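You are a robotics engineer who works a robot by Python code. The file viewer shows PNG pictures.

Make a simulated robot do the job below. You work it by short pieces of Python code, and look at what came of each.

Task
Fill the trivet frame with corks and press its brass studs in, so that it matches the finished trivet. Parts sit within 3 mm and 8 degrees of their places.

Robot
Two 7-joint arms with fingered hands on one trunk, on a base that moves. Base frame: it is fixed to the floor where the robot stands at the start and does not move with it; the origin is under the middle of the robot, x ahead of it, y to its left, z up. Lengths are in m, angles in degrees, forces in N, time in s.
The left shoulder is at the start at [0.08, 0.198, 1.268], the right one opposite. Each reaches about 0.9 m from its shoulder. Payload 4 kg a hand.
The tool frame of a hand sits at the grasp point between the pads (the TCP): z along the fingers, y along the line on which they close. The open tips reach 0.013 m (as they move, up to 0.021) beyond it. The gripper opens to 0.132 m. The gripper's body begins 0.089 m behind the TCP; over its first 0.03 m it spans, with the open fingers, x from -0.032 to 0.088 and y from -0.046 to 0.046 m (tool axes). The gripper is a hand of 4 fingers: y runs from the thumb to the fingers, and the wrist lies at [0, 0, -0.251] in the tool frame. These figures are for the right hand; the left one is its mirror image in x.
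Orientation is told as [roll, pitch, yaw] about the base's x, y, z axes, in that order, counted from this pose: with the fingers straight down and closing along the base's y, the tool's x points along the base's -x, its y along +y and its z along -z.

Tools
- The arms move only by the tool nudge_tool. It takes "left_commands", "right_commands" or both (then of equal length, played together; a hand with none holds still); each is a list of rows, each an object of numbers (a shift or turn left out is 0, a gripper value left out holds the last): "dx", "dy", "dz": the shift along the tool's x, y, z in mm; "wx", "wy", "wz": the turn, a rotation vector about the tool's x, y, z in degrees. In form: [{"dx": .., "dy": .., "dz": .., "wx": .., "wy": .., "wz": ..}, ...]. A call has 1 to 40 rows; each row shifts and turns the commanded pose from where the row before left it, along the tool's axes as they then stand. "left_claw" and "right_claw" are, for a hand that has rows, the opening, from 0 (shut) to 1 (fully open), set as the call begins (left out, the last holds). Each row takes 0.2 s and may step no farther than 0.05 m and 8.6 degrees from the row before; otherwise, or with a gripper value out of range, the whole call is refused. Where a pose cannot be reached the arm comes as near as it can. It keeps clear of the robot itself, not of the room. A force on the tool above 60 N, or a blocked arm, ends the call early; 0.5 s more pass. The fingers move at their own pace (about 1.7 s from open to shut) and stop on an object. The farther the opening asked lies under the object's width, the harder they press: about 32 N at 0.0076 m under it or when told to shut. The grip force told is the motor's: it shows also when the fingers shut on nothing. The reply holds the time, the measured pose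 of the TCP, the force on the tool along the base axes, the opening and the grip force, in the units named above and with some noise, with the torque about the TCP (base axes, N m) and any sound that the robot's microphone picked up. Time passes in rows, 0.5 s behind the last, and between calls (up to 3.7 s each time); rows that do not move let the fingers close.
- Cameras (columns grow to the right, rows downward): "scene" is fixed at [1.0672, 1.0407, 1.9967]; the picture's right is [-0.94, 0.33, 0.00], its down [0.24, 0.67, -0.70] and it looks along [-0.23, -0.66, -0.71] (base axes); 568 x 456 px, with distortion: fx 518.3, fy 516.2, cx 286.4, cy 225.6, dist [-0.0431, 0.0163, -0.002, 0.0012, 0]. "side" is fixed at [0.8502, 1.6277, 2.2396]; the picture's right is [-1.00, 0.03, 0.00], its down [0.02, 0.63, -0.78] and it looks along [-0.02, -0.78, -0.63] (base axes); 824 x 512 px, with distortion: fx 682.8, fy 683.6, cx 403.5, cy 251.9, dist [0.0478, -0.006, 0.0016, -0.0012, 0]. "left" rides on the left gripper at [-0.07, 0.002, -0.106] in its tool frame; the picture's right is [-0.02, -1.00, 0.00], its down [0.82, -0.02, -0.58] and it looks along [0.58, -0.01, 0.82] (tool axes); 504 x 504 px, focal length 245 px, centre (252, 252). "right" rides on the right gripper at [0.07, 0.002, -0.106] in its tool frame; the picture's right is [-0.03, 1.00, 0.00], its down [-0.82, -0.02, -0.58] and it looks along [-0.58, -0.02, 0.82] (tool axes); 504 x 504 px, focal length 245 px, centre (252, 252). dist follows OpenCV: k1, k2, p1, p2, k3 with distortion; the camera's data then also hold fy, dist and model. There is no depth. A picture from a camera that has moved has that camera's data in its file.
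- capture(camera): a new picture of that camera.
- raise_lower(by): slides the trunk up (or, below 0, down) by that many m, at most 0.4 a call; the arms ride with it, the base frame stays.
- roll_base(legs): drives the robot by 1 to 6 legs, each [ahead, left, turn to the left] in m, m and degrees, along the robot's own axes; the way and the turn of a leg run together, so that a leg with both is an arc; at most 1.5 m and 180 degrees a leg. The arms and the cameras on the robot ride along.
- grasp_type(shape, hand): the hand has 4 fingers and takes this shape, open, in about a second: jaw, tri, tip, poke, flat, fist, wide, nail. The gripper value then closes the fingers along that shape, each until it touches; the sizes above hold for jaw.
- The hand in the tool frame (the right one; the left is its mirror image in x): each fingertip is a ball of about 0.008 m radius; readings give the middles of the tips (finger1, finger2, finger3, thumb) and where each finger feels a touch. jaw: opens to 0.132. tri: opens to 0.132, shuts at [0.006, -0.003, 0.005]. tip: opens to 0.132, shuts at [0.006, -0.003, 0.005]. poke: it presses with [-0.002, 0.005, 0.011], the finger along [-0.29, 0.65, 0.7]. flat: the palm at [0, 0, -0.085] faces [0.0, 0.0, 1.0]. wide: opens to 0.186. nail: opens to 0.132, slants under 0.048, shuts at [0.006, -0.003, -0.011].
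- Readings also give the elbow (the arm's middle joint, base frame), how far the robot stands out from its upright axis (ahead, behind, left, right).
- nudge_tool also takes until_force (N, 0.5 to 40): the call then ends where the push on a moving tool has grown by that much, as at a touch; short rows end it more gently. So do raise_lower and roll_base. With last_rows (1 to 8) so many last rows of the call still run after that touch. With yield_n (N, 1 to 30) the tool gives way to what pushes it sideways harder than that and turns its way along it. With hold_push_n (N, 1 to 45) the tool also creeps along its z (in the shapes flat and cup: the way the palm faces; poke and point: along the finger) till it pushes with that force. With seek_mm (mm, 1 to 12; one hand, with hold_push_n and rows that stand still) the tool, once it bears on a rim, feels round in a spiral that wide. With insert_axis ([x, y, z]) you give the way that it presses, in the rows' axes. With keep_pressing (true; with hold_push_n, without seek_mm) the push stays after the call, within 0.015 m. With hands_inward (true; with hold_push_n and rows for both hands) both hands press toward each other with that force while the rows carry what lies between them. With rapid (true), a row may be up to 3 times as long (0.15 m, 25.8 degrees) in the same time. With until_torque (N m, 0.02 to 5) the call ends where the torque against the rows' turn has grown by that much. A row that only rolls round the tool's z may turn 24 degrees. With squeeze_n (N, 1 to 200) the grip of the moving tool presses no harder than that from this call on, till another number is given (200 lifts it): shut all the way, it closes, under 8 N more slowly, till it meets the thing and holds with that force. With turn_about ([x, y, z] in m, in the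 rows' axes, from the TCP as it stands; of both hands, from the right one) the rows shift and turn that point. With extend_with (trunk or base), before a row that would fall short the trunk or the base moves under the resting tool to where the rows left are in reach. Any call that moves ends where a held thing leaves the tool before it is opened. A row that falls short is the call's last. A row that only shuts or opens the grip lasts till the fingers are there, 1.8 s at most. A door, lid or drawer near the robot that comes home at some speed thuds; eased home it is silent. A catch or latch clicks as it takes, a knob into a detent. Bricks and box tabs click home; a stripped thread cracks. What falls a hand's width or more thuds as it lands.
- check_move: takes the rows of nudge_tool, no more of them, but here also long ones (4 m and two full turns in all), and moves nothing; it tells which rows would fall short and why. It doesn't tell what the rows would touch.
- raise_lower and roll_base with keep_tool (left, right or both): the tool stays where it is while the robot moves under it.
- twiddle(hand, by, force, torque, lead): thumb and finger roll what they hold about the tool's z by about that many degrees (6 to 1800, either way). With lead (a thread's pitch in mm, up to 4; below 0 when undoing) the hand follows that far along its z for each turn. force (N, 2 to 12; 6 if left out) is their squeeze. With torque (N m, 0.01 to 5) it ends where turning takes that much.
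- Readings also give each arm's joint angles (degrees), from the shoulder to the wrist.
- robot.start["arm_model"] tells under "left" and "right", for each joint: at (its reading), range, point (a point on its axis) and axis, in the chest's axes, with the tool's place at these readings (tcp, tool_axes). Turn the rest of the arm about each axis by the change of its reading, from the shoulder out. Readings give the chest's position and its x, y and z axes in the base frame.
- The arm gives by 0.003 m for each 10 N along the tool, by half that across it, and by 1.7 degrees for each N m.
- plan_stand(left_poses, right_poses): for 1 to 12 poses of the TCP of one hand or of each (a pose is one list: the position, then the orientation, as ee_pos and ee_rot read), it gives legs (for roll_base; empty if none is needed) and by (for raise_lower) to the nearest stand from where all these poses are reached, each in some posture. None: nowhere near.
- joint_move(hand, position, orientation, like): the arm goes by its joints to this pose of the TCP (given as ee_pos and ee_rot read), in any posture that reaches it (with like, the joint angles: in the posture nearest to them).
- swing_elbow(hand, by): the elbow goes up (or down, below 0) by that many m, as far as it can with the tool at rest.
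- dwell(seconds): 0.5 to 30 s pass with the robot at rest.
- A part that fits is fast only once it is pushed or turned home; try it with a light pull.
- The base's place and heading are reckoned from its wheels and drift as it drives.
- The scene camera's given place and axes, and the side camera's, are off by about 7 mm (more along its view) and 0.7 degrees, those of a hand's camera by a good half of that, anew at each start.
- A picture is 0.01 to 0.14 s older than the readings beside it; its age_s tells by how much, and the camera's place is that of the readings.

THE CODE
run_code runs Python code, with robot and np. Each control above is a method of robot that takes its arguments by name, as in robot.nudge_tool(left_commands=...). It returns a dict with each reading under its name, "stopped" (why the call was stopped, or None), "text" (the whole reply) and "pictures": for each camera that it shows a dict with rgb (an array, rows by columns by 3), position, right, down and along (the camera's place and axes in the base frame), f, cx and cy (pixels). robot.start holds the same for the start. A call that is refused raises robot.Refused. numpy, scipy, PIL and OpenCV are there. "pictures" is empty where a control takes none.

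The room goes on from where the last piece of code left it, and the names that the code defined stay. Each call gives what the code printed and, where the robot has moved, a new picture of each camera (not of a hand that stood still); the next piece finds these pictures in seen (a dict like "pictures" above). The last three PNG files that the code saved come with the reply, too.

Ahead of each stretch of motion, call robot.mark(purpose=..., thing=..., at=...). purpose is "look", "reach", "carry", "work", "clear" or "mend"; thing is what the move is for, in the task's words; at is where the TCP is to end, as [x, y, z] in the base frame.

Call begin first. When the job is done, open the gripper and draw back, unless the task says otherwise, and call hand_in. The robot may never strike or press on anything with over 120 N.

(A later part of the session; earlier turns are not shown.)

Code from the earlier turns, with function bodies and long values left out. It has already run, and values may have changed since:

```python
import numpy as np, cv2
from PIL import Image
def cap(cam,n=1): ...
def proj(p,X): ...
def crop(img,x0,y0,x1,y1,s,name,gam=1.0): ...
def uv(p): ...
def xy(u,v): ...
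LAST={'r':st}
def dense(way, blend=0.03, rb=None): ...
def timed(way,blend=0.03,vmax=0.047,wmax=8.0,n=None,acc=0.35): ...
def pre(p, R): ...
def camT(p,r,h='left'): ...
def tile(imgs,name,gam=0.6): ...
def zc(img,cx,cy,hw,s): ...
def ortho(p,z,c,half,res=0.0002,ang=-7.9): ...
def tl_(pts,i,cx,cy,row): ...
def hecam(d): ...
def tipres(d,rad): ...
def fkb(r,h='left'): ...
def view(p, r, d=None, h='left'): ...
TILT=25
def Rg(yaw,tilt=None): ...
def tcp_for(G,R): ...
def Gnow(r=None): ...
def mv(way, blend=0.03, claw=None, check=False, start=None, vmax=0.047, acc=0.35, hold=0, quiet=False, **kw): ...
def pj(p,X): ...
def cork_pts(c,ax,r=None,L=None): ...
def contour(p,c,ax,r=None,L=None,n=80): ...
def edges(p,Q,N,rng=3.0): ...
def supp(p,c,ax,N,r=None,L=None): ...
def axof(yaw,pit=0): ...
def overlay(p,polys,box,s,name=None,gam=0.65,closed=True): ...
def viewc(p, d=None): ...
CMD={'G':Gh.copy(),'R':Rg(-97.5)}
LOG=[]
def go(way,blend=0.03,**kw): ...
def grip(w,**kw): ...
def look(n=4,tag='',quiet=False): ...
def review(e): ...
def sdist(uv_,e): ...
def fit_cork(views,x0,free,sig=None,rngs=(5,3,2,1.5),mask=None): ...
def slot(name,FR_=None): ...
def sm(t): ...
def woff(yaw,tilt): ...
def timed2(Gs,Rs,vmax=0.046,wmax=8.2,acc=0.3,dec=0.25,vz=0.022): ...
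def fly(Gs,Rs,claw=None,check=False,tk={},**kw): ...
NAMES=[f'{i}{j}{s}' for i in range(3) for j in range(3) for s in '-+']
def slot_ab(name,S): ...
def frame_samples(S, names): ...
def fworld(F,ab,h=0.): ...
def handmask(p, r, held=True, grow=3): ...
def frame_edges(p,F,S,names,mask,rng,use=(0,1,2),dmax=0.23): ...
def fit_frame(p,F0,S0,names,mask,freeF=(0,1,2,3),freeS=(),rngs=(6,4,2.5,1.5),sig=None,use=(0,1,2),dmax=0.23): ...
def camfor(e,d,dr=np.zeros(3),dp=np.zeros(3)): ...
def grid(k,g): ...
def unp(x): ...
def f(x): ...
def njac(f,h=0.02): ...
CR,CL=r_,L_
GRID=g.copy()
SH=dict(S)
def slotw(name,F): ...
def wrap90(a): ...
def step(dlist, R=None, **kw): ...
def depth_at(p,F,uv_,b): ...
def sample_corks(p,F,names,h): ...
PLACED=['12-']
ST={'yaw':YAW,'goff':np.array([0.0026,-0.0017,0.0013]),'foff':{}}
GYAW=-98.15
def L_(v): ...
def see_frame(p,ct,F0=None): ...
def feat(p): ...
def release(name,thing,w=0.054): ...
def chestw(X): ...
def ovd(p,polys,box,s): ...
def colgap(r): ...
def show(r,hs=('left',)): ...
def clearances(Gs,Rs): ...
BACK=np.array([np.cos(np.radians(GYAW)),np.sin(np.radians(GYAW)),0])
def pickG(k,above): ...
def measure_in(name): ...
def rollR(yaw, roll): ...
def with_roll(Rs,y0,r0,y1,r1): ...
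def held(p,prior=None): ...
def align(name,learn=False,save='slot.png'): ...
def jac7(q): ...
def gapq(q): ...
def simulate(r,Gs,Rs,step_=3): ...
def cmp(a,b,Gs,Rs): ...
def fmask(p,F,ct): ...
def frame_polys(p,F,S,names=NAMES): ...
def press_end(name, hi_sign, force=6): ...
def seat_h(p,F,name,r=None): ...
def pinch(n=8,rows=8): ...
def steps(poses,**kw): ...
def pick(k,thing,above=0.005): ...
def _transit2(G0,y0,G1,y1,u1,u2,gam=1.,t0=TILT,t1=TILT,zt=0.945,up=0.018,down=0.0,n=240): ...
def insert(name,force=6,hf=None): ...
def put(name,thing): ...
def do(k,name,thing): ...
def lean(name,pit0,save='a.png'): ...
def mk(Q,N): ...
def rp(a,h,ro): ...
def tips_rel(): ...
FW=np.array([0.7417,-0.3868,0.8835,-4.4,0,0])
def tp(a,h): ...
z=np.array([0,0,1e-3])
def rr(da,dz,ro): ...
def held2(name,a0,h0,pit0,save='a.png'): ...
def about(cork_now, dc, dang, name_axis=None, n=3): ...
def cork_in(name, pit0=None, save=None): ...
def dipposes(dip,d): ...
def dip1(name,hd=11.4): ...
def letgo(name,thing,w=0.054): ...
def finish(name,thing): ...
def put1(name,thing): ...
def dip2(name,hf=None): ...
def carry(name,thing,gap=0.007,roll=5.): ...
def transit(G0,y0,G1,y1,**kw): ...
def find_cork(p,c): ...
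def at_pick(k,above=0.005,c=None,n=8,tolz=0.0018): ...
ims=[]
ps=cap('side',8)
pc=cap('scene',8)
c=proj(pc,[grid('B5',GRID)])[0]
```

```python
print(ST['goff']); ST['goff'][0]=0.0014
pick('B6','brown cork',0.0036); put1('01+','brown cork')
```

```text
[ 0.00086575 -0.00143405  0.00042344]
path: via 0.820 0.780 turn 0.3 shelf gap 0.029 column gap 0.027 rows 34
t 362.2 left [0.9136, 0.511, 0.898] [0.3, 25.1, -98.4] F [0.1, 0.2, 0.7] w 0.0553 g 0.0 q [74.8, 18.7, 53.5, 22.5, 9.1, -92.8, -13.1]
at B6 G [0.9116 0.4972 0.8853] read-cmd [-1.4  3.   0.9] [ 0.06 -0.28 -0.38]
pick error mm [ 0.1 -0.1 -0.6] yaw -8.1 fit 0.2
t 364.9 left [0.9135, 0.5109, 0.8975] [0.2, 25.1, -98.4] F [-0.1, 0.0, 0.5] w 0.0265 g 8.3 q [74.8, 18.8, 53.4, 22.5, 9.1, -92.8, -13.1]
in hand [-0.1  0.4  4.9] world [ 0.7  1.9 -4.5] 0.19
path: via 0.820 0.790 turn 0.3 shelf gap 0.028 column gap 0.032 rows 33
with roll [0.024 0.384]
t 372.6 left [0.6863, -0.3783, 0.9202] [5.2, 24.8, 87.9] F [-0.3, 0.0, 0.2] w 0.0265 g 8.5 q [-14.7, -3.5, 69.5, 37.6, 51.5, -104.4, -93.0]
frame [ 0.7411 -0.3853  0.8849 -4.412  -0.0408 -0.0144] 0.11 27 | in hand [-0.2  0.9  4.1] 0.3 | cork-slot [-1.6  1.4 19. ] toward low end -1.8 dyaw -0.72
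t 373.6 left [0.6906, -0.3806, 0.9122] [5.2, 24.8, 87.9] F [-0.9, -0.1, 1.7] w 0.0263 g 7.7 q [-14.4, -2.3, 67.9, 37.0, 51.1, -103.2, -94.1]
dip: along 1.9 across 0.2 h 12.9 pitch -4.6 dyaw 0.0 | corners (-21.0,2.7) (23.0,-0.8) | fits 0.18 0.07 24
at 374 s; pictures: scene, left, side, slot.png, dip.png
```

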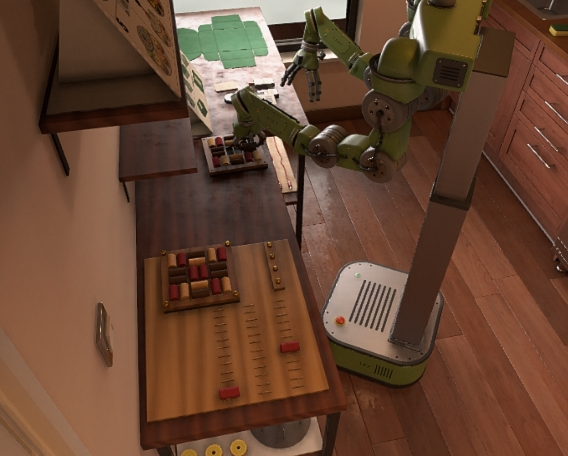

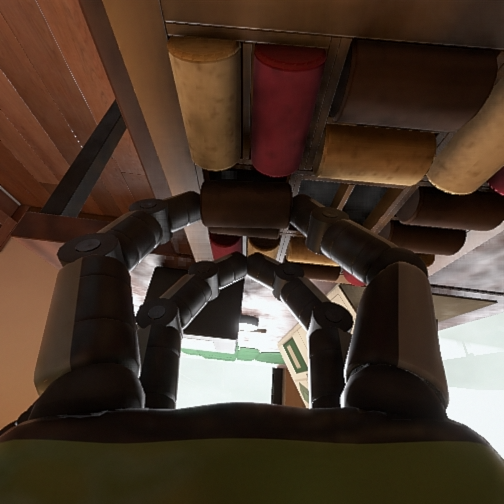

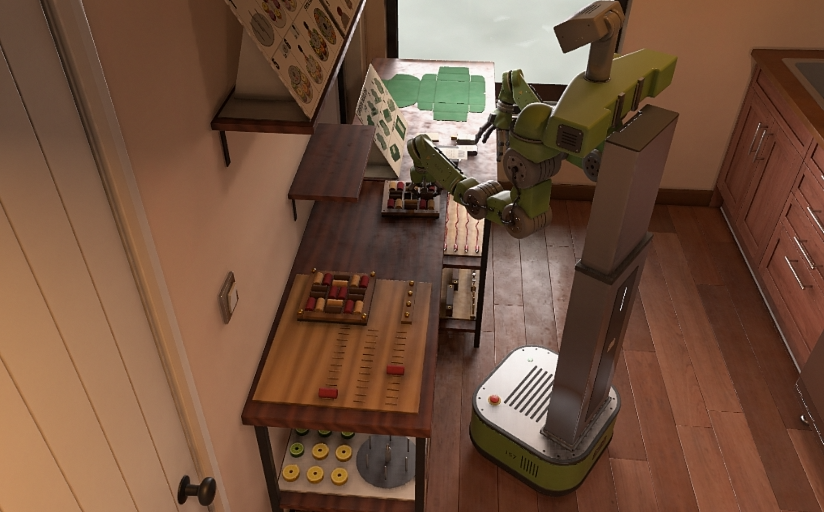

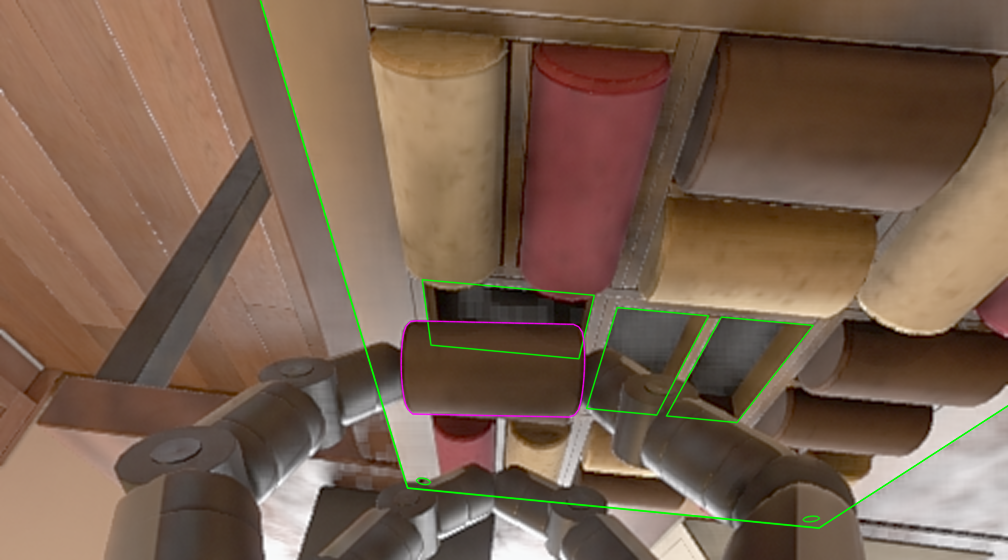

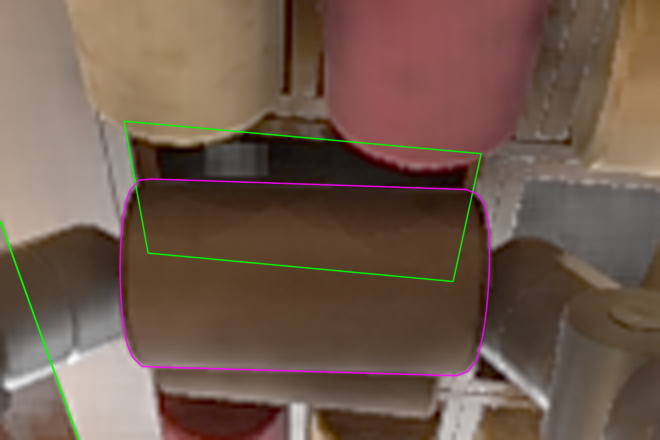

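```python
def dip2(name,hf=None):
    ct=ST['ct']; pin=-(Rg(ST['yaw'])@ct)[2]*1000; hf=hf or float(np.clip(11.1-pin,4.0,9.7)); d=ST['d'].copy(); h0=d[2]*1000
    dip=[(10.5,1.4,0.8),(min(9.6,(10.5+hf)/2+0.5),1.0,0.45),(hf,0.2,0)] if pin>2.4 else [(10.8,1.2,0.6),((10.8+hf)/2,0.8,0.28),(hf,0.2,0)]
    if ST['al']<0.3: dip=[(min(h0,11.4),1.2,0.9)]+dip
    if ST['al']>1.5 and ST['cor'][1][1]>-1.5: dip=[(h0+0.2,0.4,1),(11.6,0.5,0.9)]+[(h,c*0.6,k) for h,c,k in dip]
    r=steps(dipposes(dip,d),until_force=5)
    if not r['stopped']: ST['roll']=0.
    d,pt,p=measure_in(name); al=ST['low']@d*1000
    if r['stopped'] or r['left_ft_force'][2]>2.6 or abs(al)>1.4 or d[2]*1000>min(hf+2.6,10.5) or abs(pt)>4: raise RuntimeError('check the insertion')
dip2('01+'); letgo('01+','brown cork')
```

```text
t 375.1 left [0.6862, -0.3807, 0.9078] [-0.3, 24.9, 85.1] F [-1.0, 0.5, 0.9] w 0.0262 g 8.1 q [-16.5, -6.0, 68.2, 41.2, 45.6, -100.0, -95.5]
in: cork-slot [0.4 0.6 7.7] along tool y -0.3 pitch -0.5 fits 0.08 0.15 21
t 376.9 left [0.6865, -0.3806, 0.9076] [-0.2, 24.9, 85.1] F [0.1, -0.4, 0.1] w 0.0545 g 0.0 q [-16.5, -6.0, 68.2, 41.2, 45.6, -100.0, -95.6]
01+ seat height mm 0.4 pitch 0.3 fits 0.12 0.15 28
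read-cmd [-2.2  2.8 -2.4]
at 377 s; pictures: scene, left, side, seat.png
```

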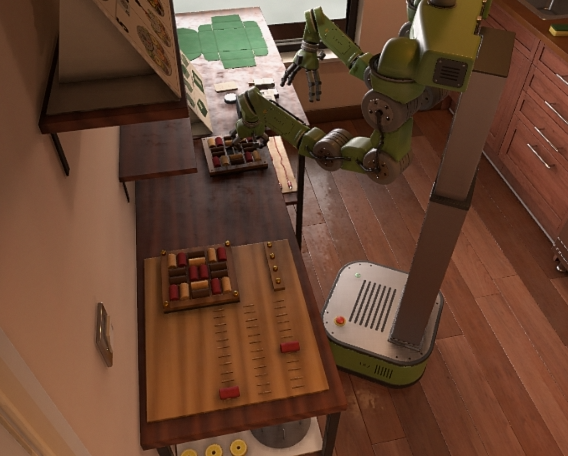

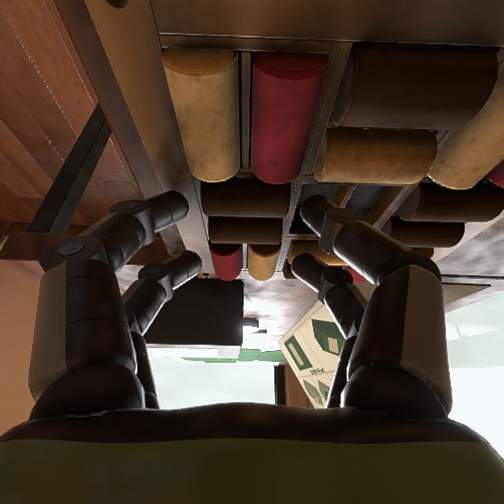

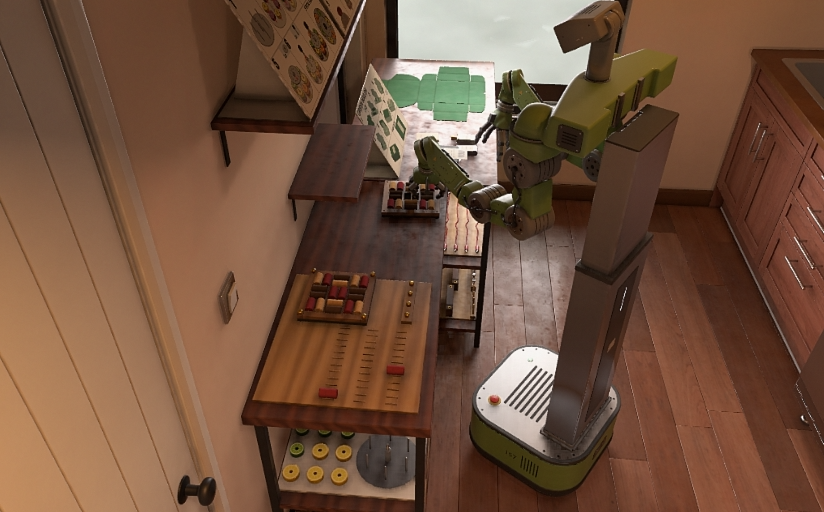

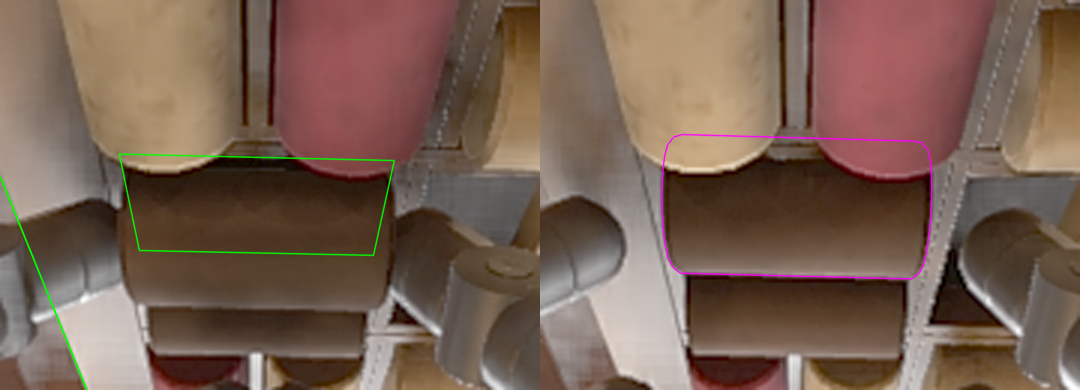

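```python
def pick(k,thing,above=0.005,tolz=0.0018):
    G=pickG(k,above); robot.mark(purpose='reach',thing=thing,at=L_(tcp_for(G,Rg(GYAW))))
    Gs,Rs=transit(CMD['G'],ST['yaw'],G,GYAW,up=0.016,down=0.02); Rs=with_roll(Rs,ST['yaw'],ST['roll'],GYAW,0)
    fly(Gs,Rs,claw=0.056/0.132); ST['yaw']=GYAW; ST['roll']=0.
    at_pick(k,above,tolz=tolz)
def carry0(name,thing,gap=0.008):
    yaw=-185+(FW[3]+5)-0.05; R=Rg(yaw); ST['low']=-R[:,1]
    G=slotw(name,FW)+[0,0,CR+gap]-R@ST['ct']+ST['foff'][-185]
    robot.mark(purpose='carry',thing=thing,at=L_(tcp_for(G-[0,0,gap+0.001],R)))
    Gs,Rs=transit(CMD['G'],ST['yaw'],G,yaw,up=0.016,down=0.010)
    r=fly(Gs,Rs,tk=dict(acc=0.15)); ST.update(yaw=yaw,key=-185,gap=gap,roll=0.)
    return align(name,False)
pick('C4','red cork',0.0068,tolz=0.0012)
```

```text
path: via 0.800 0.780 turn 0.4 shelf gap 0.030 column gap 0.014 rows 31
[0.077 0.077 0.07  0.059 0.049 0.039 0.032 0.029 0.027 0.026 0.025 0.023
 0.021 0.019 0.016 0.014 0.019 0.028 0.037 0.047 0.056 0.065 0.065]
Traceback (most recent call last):
  File "code117", line 13, in <module>
    pick('C4','red cork',0.0068,tolz=0.0012)
    ~~~~^^^^^^^^^^^^^^^^^^^^^^^^^^^^^^^^^^^^
  File "code117", line 3, in pick
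    Gs,Rs=transit(CMD['G'],ST['yaw'],G,GYAW,up=0.016,down=0.02); Rs=with_roll(Rs,ST['yaw'],ST['roll'],GYAW,0)
          ~~~~~~~^^^^^^^^^^^^^^^^^^^^^^^^^^^^^^^^^^^^^^^^^^^^^^
  File "code112", line 14, in transit
    if best[4]<max(0.019,min(0.025,need-0.002)) or best[5]<min(0.015,g0-0.005): print(best[7].round(3)); raise RuntimeError('tight path')
                                                                                                         ^^^^^^^^^^^^^^^^^^^^^^^^^^^^^^^^
RuntimeError: tight path
at 377 s; pictures: none, as the robot has not moved
```

```python
def search(G0,y0,G1,y1,top=8,**kw):
    out=[]
    for gam in (1,1.6,2.4,0.6,0.42,0.3):
      for u1 in (0.80,0.81,0.82,0.83,0.84):
        for u2 in (0.76,0.77,0.78,0.79,0.80):
            Gs,Rs,ln=_transit2(G0,y0,G1,y1,u1,u2,gam,n=60,**kw); sh,rm=clearances(Gs,Rs)
            if sh<0.024: continue
            qs=simulate(LAST['r'],Gs,Rs,3); g=np.array([gapq(q) for q in qs]); out.append((g.min(),sh,gam,u1,u2,len(timed2(Gs,Rs)),g.argmin(),qs[g.argmin()].round(0).tolist()))
    for o in sorted(out,reverse=True)[:top]: print(np.round(o[:7],3).tolist(),o[7])
search(CMD['G'],ST['yaw'],pickG('C4',0.0068),GYAW,up=0.016,down=0.02)
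print(uv(pickG('C4',0)),uv(pickG('A6',0)))
```

```text
[0.022, 0.025, 0.6, 0.81, 0.77, 30.0, 7.0] [6.0, -30.0, 86.0, 56.0, 49.0, -110.0, -85.0]
[0.021, 0.025, 0.42, 0.81, 0.78, 31.0, 15.0] [46.0, -29.0, 85.0, 56.0, 41.0, -106.0, -73.0]
[0.021, 0.026, 0.3, 0.81, 0.78, 32.0, 15.0] [46.0, -29.0, 85.0, 56.0, 50.0, -111.0, -87.0]
[0.021, 0.029, 0.42, 0.81, 0.77, 31.0, 7.0] [6.0, -30.0, 86.0, 56.0, 55.0, -114.0, -93.0]
[0.021, 0.029, 0.3, 0.81, 0.77, 32.0, 7.0] [6.0, -30.0, 86.0, 56.0, 58.0, -116.0, -97.0]
[0.018, 0.025, 1.6, 0.81, 0.77, 30.0, 15.0] [45.0, -31.0, 91.0, 49.0, 18.0, -112.0, -10.0]
[0.017, 0.024, 2.4, 0.82, 0.77, 31.0, 7.0] [6.0, -32.0, 89.0, 52.0, 22.0, -108.0, -26.0]
[0.016, 0.035, 0.42, 0.8, 0.77, 31.0, 15.0] [46.0, -32.0, 86.0, 57.0, 41.0, -107.0, -73.0]
[0.76908455 0.50524543] [0.93074769 0.59211134]
at 377 s; pictures: none, as the robot has not moved
```

```python
def transit(G0,y0,G1,y1,**kw):
    best=None; g0=colgap(LAST['r']); t0,t1=kw.get('t0',TILT),kw.get('t1',TILT)
    need=min(0.027,clearances([G0],[Rg(y0,t0)])[0]-0.002,clearances([G1],[Rg(y1,t1)])[0]-0.002)
    for gam in (1,1.6,2.4,0.6,0.42,0.3):
      for u1 in (0.80,0.81,0.82,0.83,0.84):
        c=None
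        for u2 in np.arange(min(u1,0.815),0.74,-0.005):
            Gs,Rs,ln=_transit2(G0,y0,G1,y1,u1,u2,gam,n=60,**kw); sh,rm=clearances(Gs,Rs); c=(u2,Gs,Rs,sh,ln)
            if sh>=need: break
        u2,Gs,Rs,sh,ln=c; g=np.array([gapq(q) for q in simulate(LAST['r'],Gs,Rs,3)]); gp=g.min(); nr=len(timed2(Gs,Rs))
        sc=np.minimum(g-0.028,0).mean()*2+1.5*min(gp-0.028,0)+3*min(gp-0.018,0)+2*min(sh-need,0)-0.03*ln-0.0012*nr
        if best is None or sc>best[0]: best=(sc,u1,u2,gam,sh,gp,nr,g)
    print('path: via %.3f %.3f turn %.1f shelf gap %.3f column gap %.3f rows %d'%best[1:7])
    if best[4]<max(0.019,min(0.025,need-0.002)) or best[5]<min(0.015,g0-0.005): print(best[7].round(3)); raise RuntimeError('tight path')
    return _transit2(G0,y0,G1,y1,*best[1:4],**kw)[:2]
pick('C4','red cork',0.0068,tolz=0.0013)
```

```text
path: via 0.810 0.775 turn 0.4 shelf gap 0.027 column gap 0.022 rows 31
t 384.1 left [0.8224, 0.4305, 0.8975] [0.2, 24.9, -98.0] F [0.4, -0.3, -0.5] w 0.0556 g 0.0 q [72.5, -19.5, 79.5, 41.2, 13.0, -102.2, -8.6]
at C4 G [0.8205 0.4167 0.8848] read-cmd [-0.9  1.7 -2.6] [-0.12 -0.17  0.07]
pick error mm [-1.3  0.3  2.7] yaw -8.2 fit 0.22
t 384.9 left [0.8213, 0.4298, 0.9011] [0.3, 24.8, -97.9] F [-0.6, 0.7, 0.6] w 0.0556 g 0.0 q [72.7, -19.7, 79.8, 41.4, 13.2, -102.6, -8.7]
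at C4 G [0.8194 0.4159 0.8885] read-cmd [-0.7  0.7 -1.7] [-0.24 -0.24  0.12]
pick error mm [-0.2 -0.6  0.8] yaw -8.1 fit 0.27
t 387.6 left [0.8214, 0.4298, 0.901] [0.3, 24.8, -97.9] F [-0.1, -0.2, 0.2] w 0.0288 g 7.5 q [72.7, -19.6, 79.8, 41.3, 13.2, -102.6, -8.7]
in hand [-2.5 -0.1  5.3] world [-0.1 -0.  -5.8] 0.26
at 388 s; pictures: scene, left, side
```

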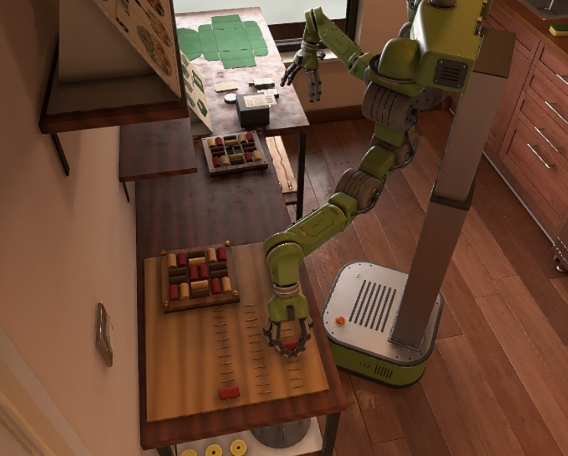

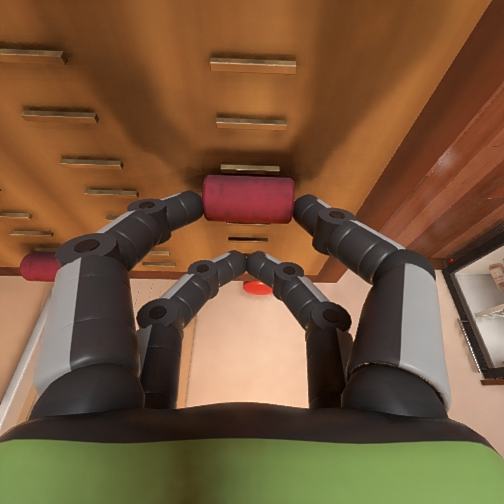

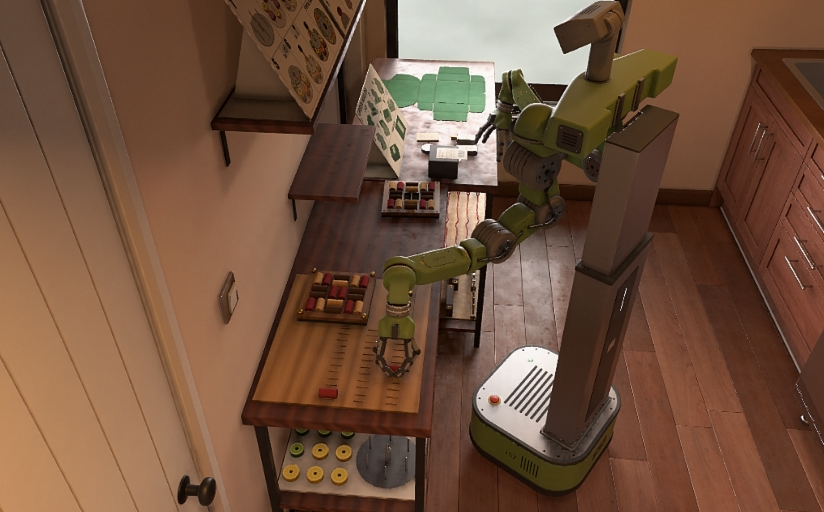

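```python
p=carry0('11+','red cork')
print(LAST['r']['left_fingertips'],LAST['r'].get('left_touch'))
```

```text
path: via 0.840 0.800 turn 2.4 shelf gap 0.032 column gap 0.031 rows 25
t 394.0 left [0.7679, -0.387, 0.9216] [-0.2, 25.1, 175.2] F [1.1, 0.5, -0.3] w 0.0268 g 8.1 q [-25.6, 17.2, 59.0, 21.1, 10.0, -103.0, 3.8]
frame [ 0.741  -0.3871  0.8841 -4.7741 -0.1185  0.1653] 0.16 38 | in hand [-1.8  0.   6.6] 0.22 | cork-slot [ 0.4  2.3 18.1] toward low end 2.3 dyaw 0.2
[[-0.0176, 0.0277, 0.0042], [0.018, 0.0061, 0.0037], [0.0182, -0.0056, 0.0051], [-0.0188, -0.0287, 0.0052]] [[-0.0175, 0.0219, 0.0052], None, None, [-0.0187, -0.0235, 0.0052]]
at 394 s; pictures: scene, left, side, slot.png
```

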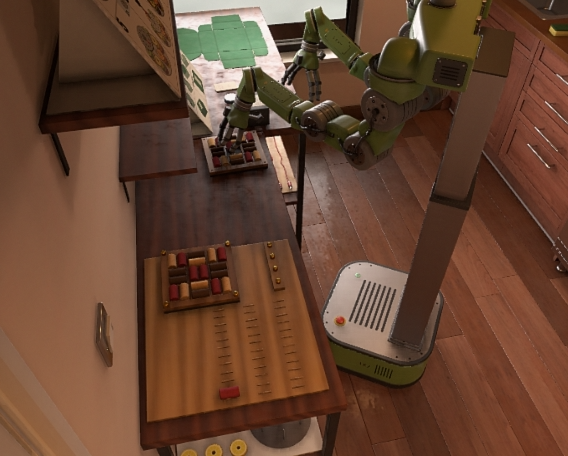

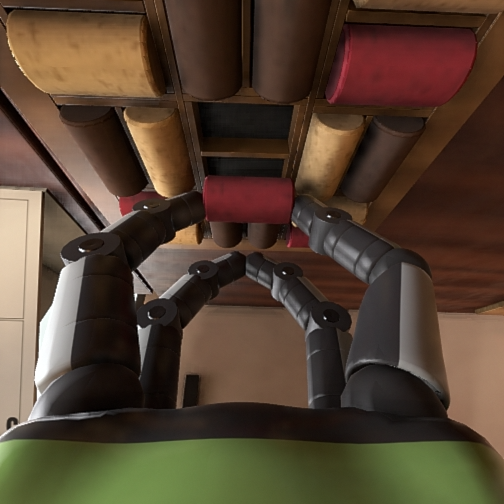

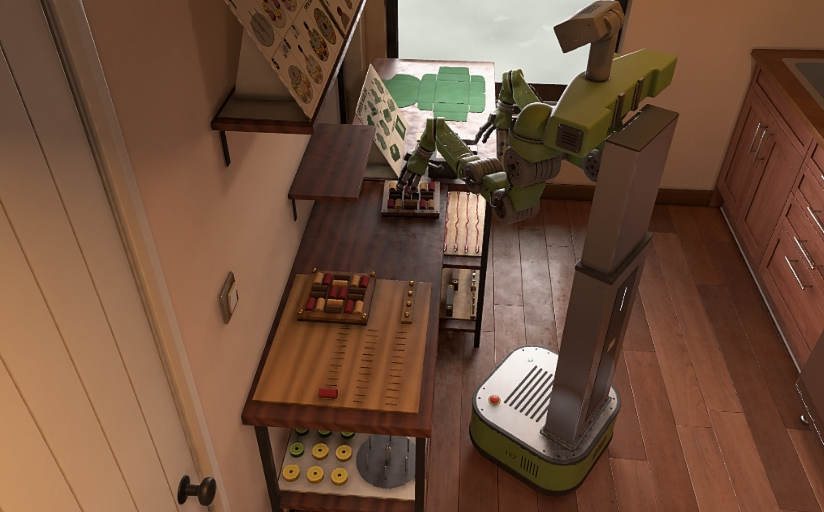

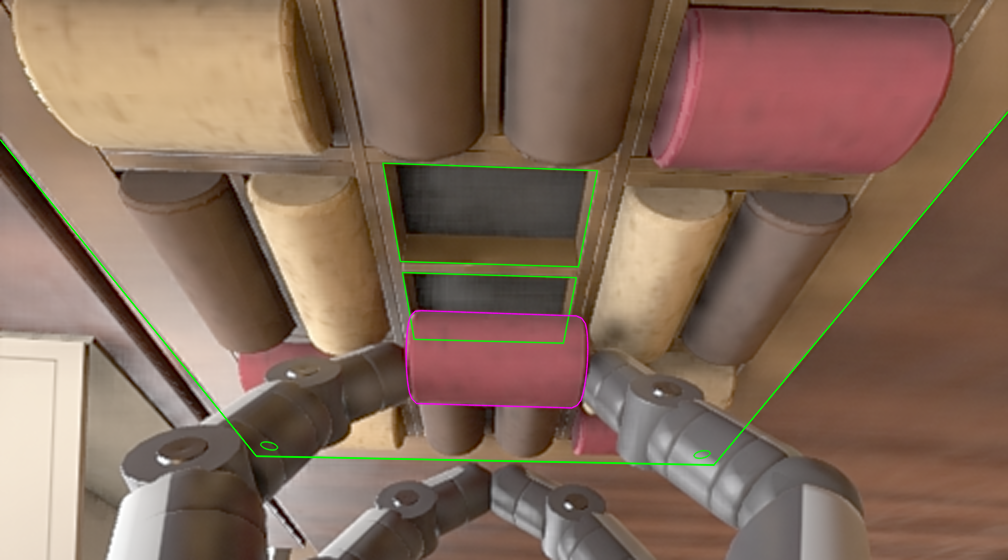

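```python
def centre_move(al_t,h_t,ks=(0.55,0.85,1.0),kz=(0.3,0.7,1.0)):
    d=ST['d']; e=ST['low']*al_t*1e-3+[0,0,h_t*1e-3]-d; pts=[np.r_[e[:2]*k,e[2]*m] for k,m in zip(ks,kz)]
    r=step(list(np.diff([np.zeros(3)]+pts,axis=0)),until_force=3); return r
def close_look(name):
    cork_in(name); p=LOG[-1]['p']; x=ST['xc']; c=pj(p,x[:3]); box=(c[0]-70,c[1]-70,c[0]+70,c[1]+40)
    a=overlay(p,frame_polys(p,ST['F'],SH,[n for n in NAMES if n not in PLACED])+[(contour(p,x[:3],axof(x[3],x[6]))[0],(0,255,255))],box,6,gam=0.55); b=overlay(p,[],box,6,gam=0.55)
    Image.fromarray(np.hstack([a,b])).save('dip.png'); r=LAST['r']; print('G height',round((p['G'][2]-slotw(name,ST['F'])[2])*1e3,1),r['left_fingertips'][0],r['left_fingertips'][3],r.get('left_touch'),(ST['ct']*1e3).round(1))
centre_move(0.25,13.4); close_look('11+')
```

```text
t 395.1 left [0.7678, -0.3881, 0.9173] [-0.2, 25.1, 175.3] F [-0.2, -0.4, -0.4] w 0.0268 g 7.9 q [-25.7, 17.8, 57.9, 20.8, 9.5, -102.1, 3.8]
dip: along 0.3 across -0.4 h 12.9 pitch 0.6 dyaw 0.4 | corners (-21.7,0.7) (22.4,1.1) | fits 0.28 0.14 37
G height 20.0 [-0.0176, 0.0277, 0.0042] [-0.0188, -0.0287, 0.0052] [[-0.0177, 0.0217, 0.0046], None, None, [-0.0183, -0.0231, 0.0045]] [-1.6  0.2  7.1]
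at 395 s; pictures: scene, left, side, dip.png
```

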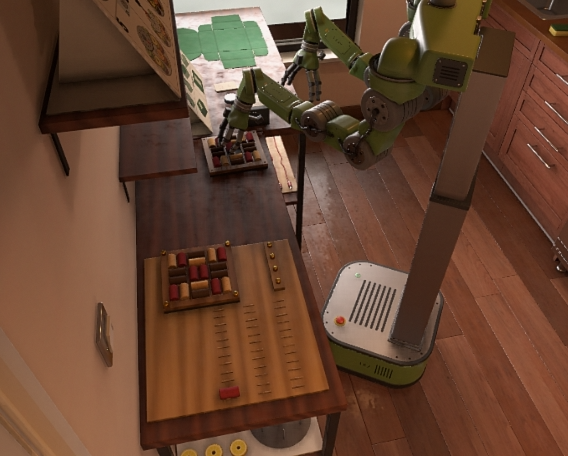

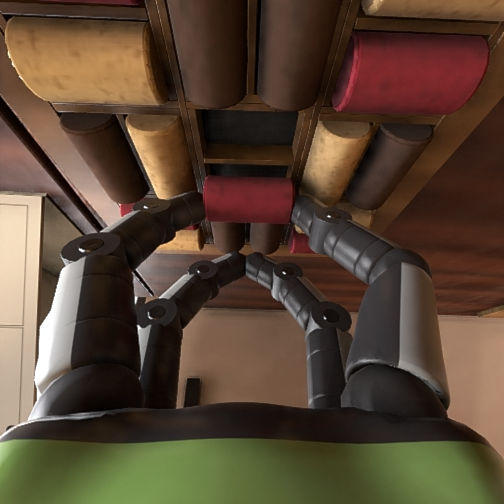

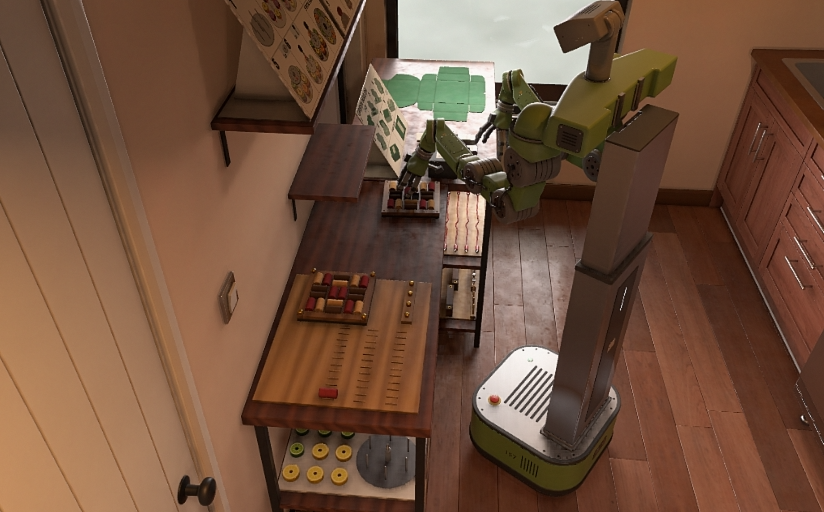

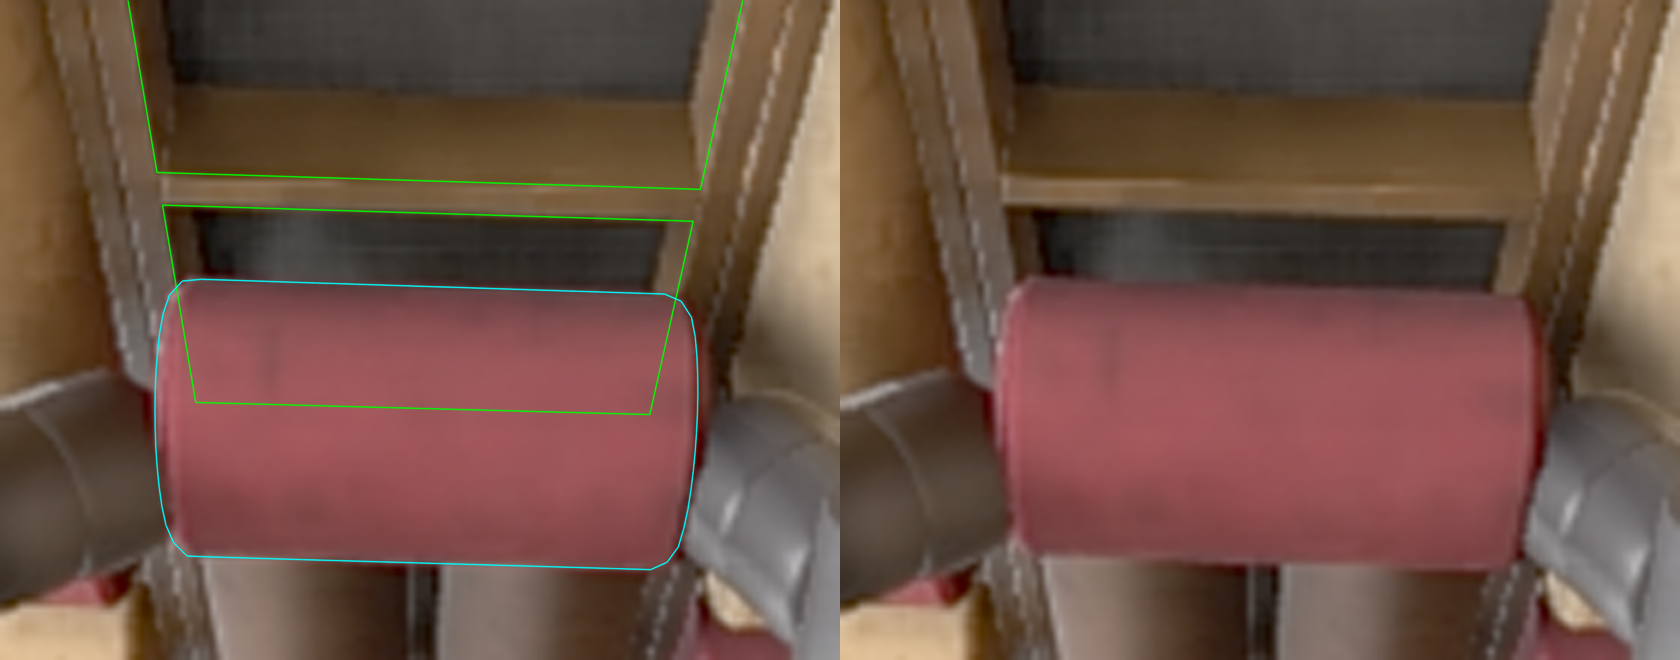

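```python
from scipy.ndimage import map_coordinates, gaussian_filter1d
def prof(p,X,chan):
    Q=pj(p,X.reshape(-1,3)); return map_coordinates(chan,[Q[:,1],Q[:,0]],order=3,mode='nearest').reshape(X.shape[:-1])
def plot(curves,name,W=1300,Hh=170):
    im=np.full((Hh*len(curves),W,3),255,np.uint8)
    for k,(t,ys,lab) in enumerate(curves):
        lo=min(y.min() for y in ys); hi=max(y.max() for y in ys)
        X=((t-t[0])/(t[-1]-t[0])*(W-20)+10)
        for m in np.arange(np.ceil(t[0]),t[-1]+.01,1.0):
            xx=int((m-t[0])/(t[-1]-t[0])*(W-20)+10); cv2.line(im,(xx,k*Hh),(xx,k*Hh+Hh-1),(225,225,225),1); cv2.putText(im,'%d'%m,(xx+2,k*Hh+Hh-4),0,0.35,(0,0,0),1)
        for y,c in zip(ys,[(200,0,0),(0,0,200),(0,150,0),(0,0,0)]):
            Y=k*Hh+Hh-15-(y-lo)/(hi-lo+1e-9)*(Hh-30); cv2.polylines(im,[np.c_[X,Y].round().astype(np.int32)],False,c,1,cv2.LINE_AA)
        cv2.putText(im,lab,(12,k*Hh+14),0,0.5,(0,0,0),1)
    Image.fromarray(im).save(name)
def mirror(name,ulist=(-20,-8),ufloor=(-20,-10)):
    p=look(16,'mirror',quiet=True); F=ST['F']; x=ST['xc']; f=p['f32']; gray=f.mean(2); red=(f[...,0]-f[...,1])/(f.sum(2)+20)
    t=np.arange(17,31,0.1); cur=[]
    def fr(us,h): return [prof(p,np.array([fworld(F,np.c_[np.full(len(t),u*1e-3),s*t*1e-3],h) for u in np.linspace(*us,9)]),gray).mean(0) for s in(-1,1)]
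    cur.append((t,fr(ulist,0),'frame top: red -v, blue +v')); cur.append((t,fr(ufloor,-0.011),'slot floor'))
    ax=axof(x[3],x[6]); c=x[:3]; w=p['position']-c; w-=ax*(w@ax); w/=np.linalg.norm(w); n=np.cross(ax,w)
    for lab,ch in(('cork gray',gray),('cork red',red)):
        for angs in((-25,10),(10,40)):
            sgn=np.sign((pj(p,c+0.01*n)-pj(p,c))[0][1])*-1
            cur.append((t,[prof(p,np.array([c+s*t[:,None]*1e-3*ax+0.0115*(np.cos(a)*w+sgn*np.sin(a)*n) for a in np.radians(np.linspace(*angs,7))]),ch).mean(0) for s in(-1,1)],lab+str(angs)))
    plot(cur,'a.png')
mirror('11+')
```

```text
Traceback (most recent call last):
  File "code122", line 26, in <module>
    mirror('11+')
    ~~~~~~^^^^^^^
  File "code122", line 23, in mirror
    sgn=np.sign((pj(p,c+0.01*n)-pj(p,c))[0][1])*-1
                ~~~~~~~~~~~~~~~~~~~~~~~~~~~^^^
IndexError: invalid index to scalar variable.
at 395 s; pictures: none, as the robot has not moved
```

```python
def mirror(name,ulist=(-20,-8),ufloor=(-20,-10)):
    p=look(16,'mirror',quiet=True); F=ST['F']; x=ST['xc']; f=p['f32']; gray=f.mean(2); red=(f[...,0]-f[...,1])/(f.sum(2)+20)
    t=np.arange(17,33,0.1); cur=[]
    def fr(us,h): return [prof(p,np.array([fworld(F,np.c_[np.full(len(t),u*1e-3),s*t*1e-3],h) for u in np.linspace(*us,9)]),gray).mean(0) for s in(-1,1)]
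    cur.append((t,fr(ulist,0),'frame top: red -v, blue +v')); cur.append((t,fr(ufloor,-0.011),'slot floor'))
    ax=axof(x[3],x[6]); c=x[:3]; w=p['position']-c; w-=ax*(w@ax); w/=np.linalg.norm(w); n=np.cross(ax,w)
    q=pj(p,np.array([c,c+0.01*n])); sgn=-np.sign(q[1,1]-q[0,1])
    for lab,ch in(('cork gray',gray),('cork red',red)):
        for angs in((-25,10),(10,40)):
            cur.append((t,[prof(p,np.array([c+s*t[:,None]*1e-3*ax+0.0115*(np.cos(a)*w+sgn*np.sin(a)*n) for a in np.radians(np.linspace(*angs,7))]),ch).mean(0) for s in(-1,1)],lab+str(angs)))
    plot(cur,'a.png')
mirror('11+')
```

```text
at 395 s; pictures: a.png
```

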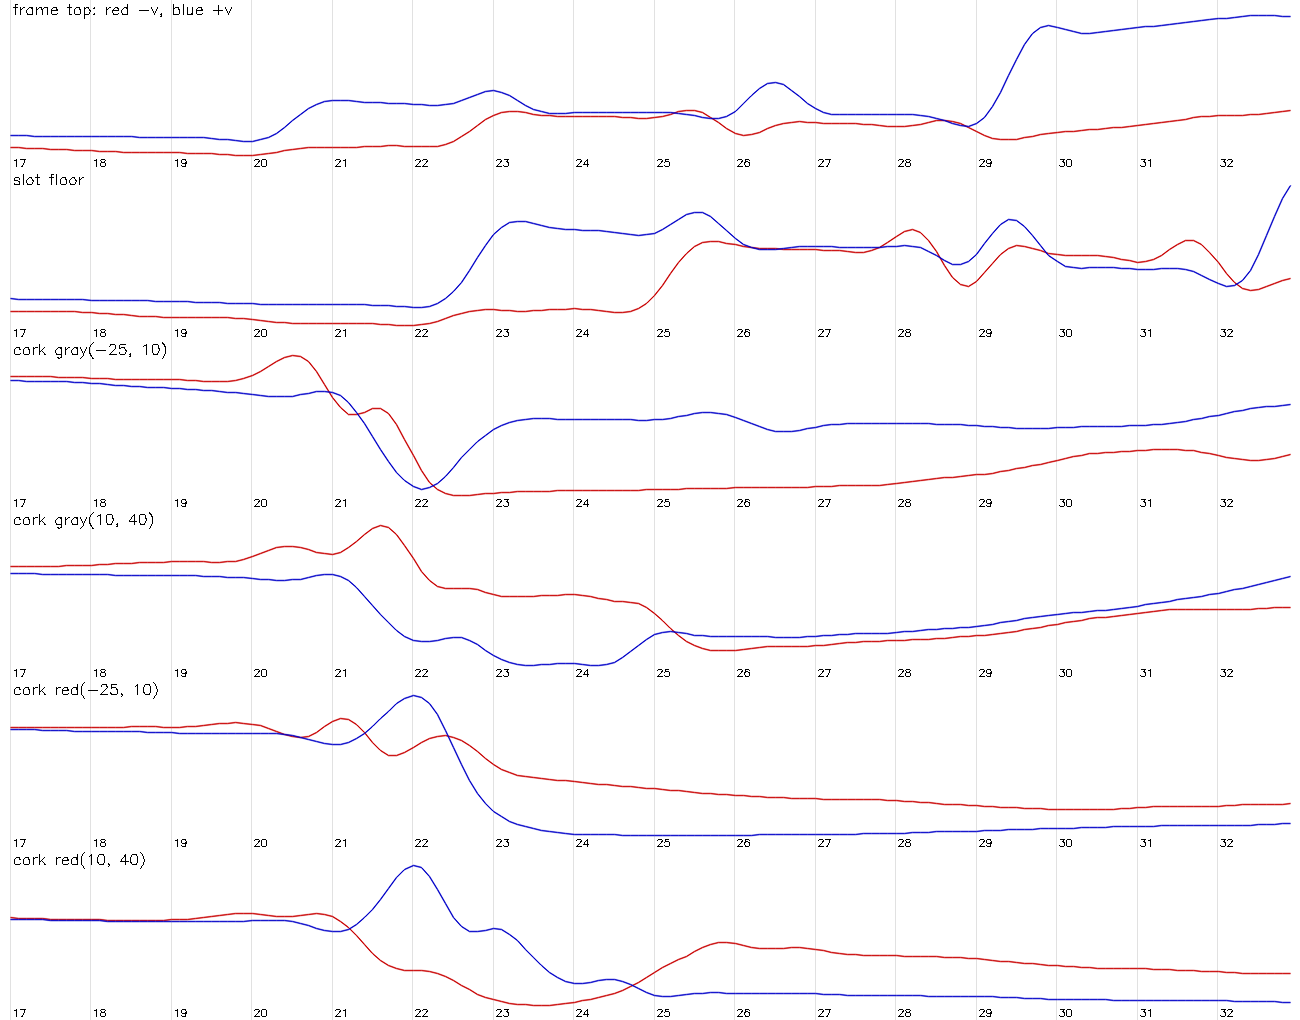

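```python
r=step([-0.3e-3*ST['low']-0.2*z]); close_look('11+'); mirror('11+')
```

```text
t 395.5 left [0.7676, -0.3882, 0.9173] [-0.2, 25.1, 175.3] F [0.6, -0.3, 0.0] w 0.0268 g 8.1 q [-25.7, 17.8, 57.9, 20.8, 9.5, -102.1, 3.8]
dip: along 0.3 across -0.3 h 12.8 pitch 0.6 dyaw 0.4 | corners (-21.7,0.6) (22.4,1.0) | fits 0.26 0.15 38
G height 20.0 [-0.0176, 0.0277, 0.0042] [-0.0188, -0.0287, 0.0052] [[-0.0172, 0.0213, 0.0049], None, None, [-0.0196, -0.0242, 0.0048]] [-1.5  0.1  7.2]
at 396 s; pictures: scene, side, dip.png, a.png
```

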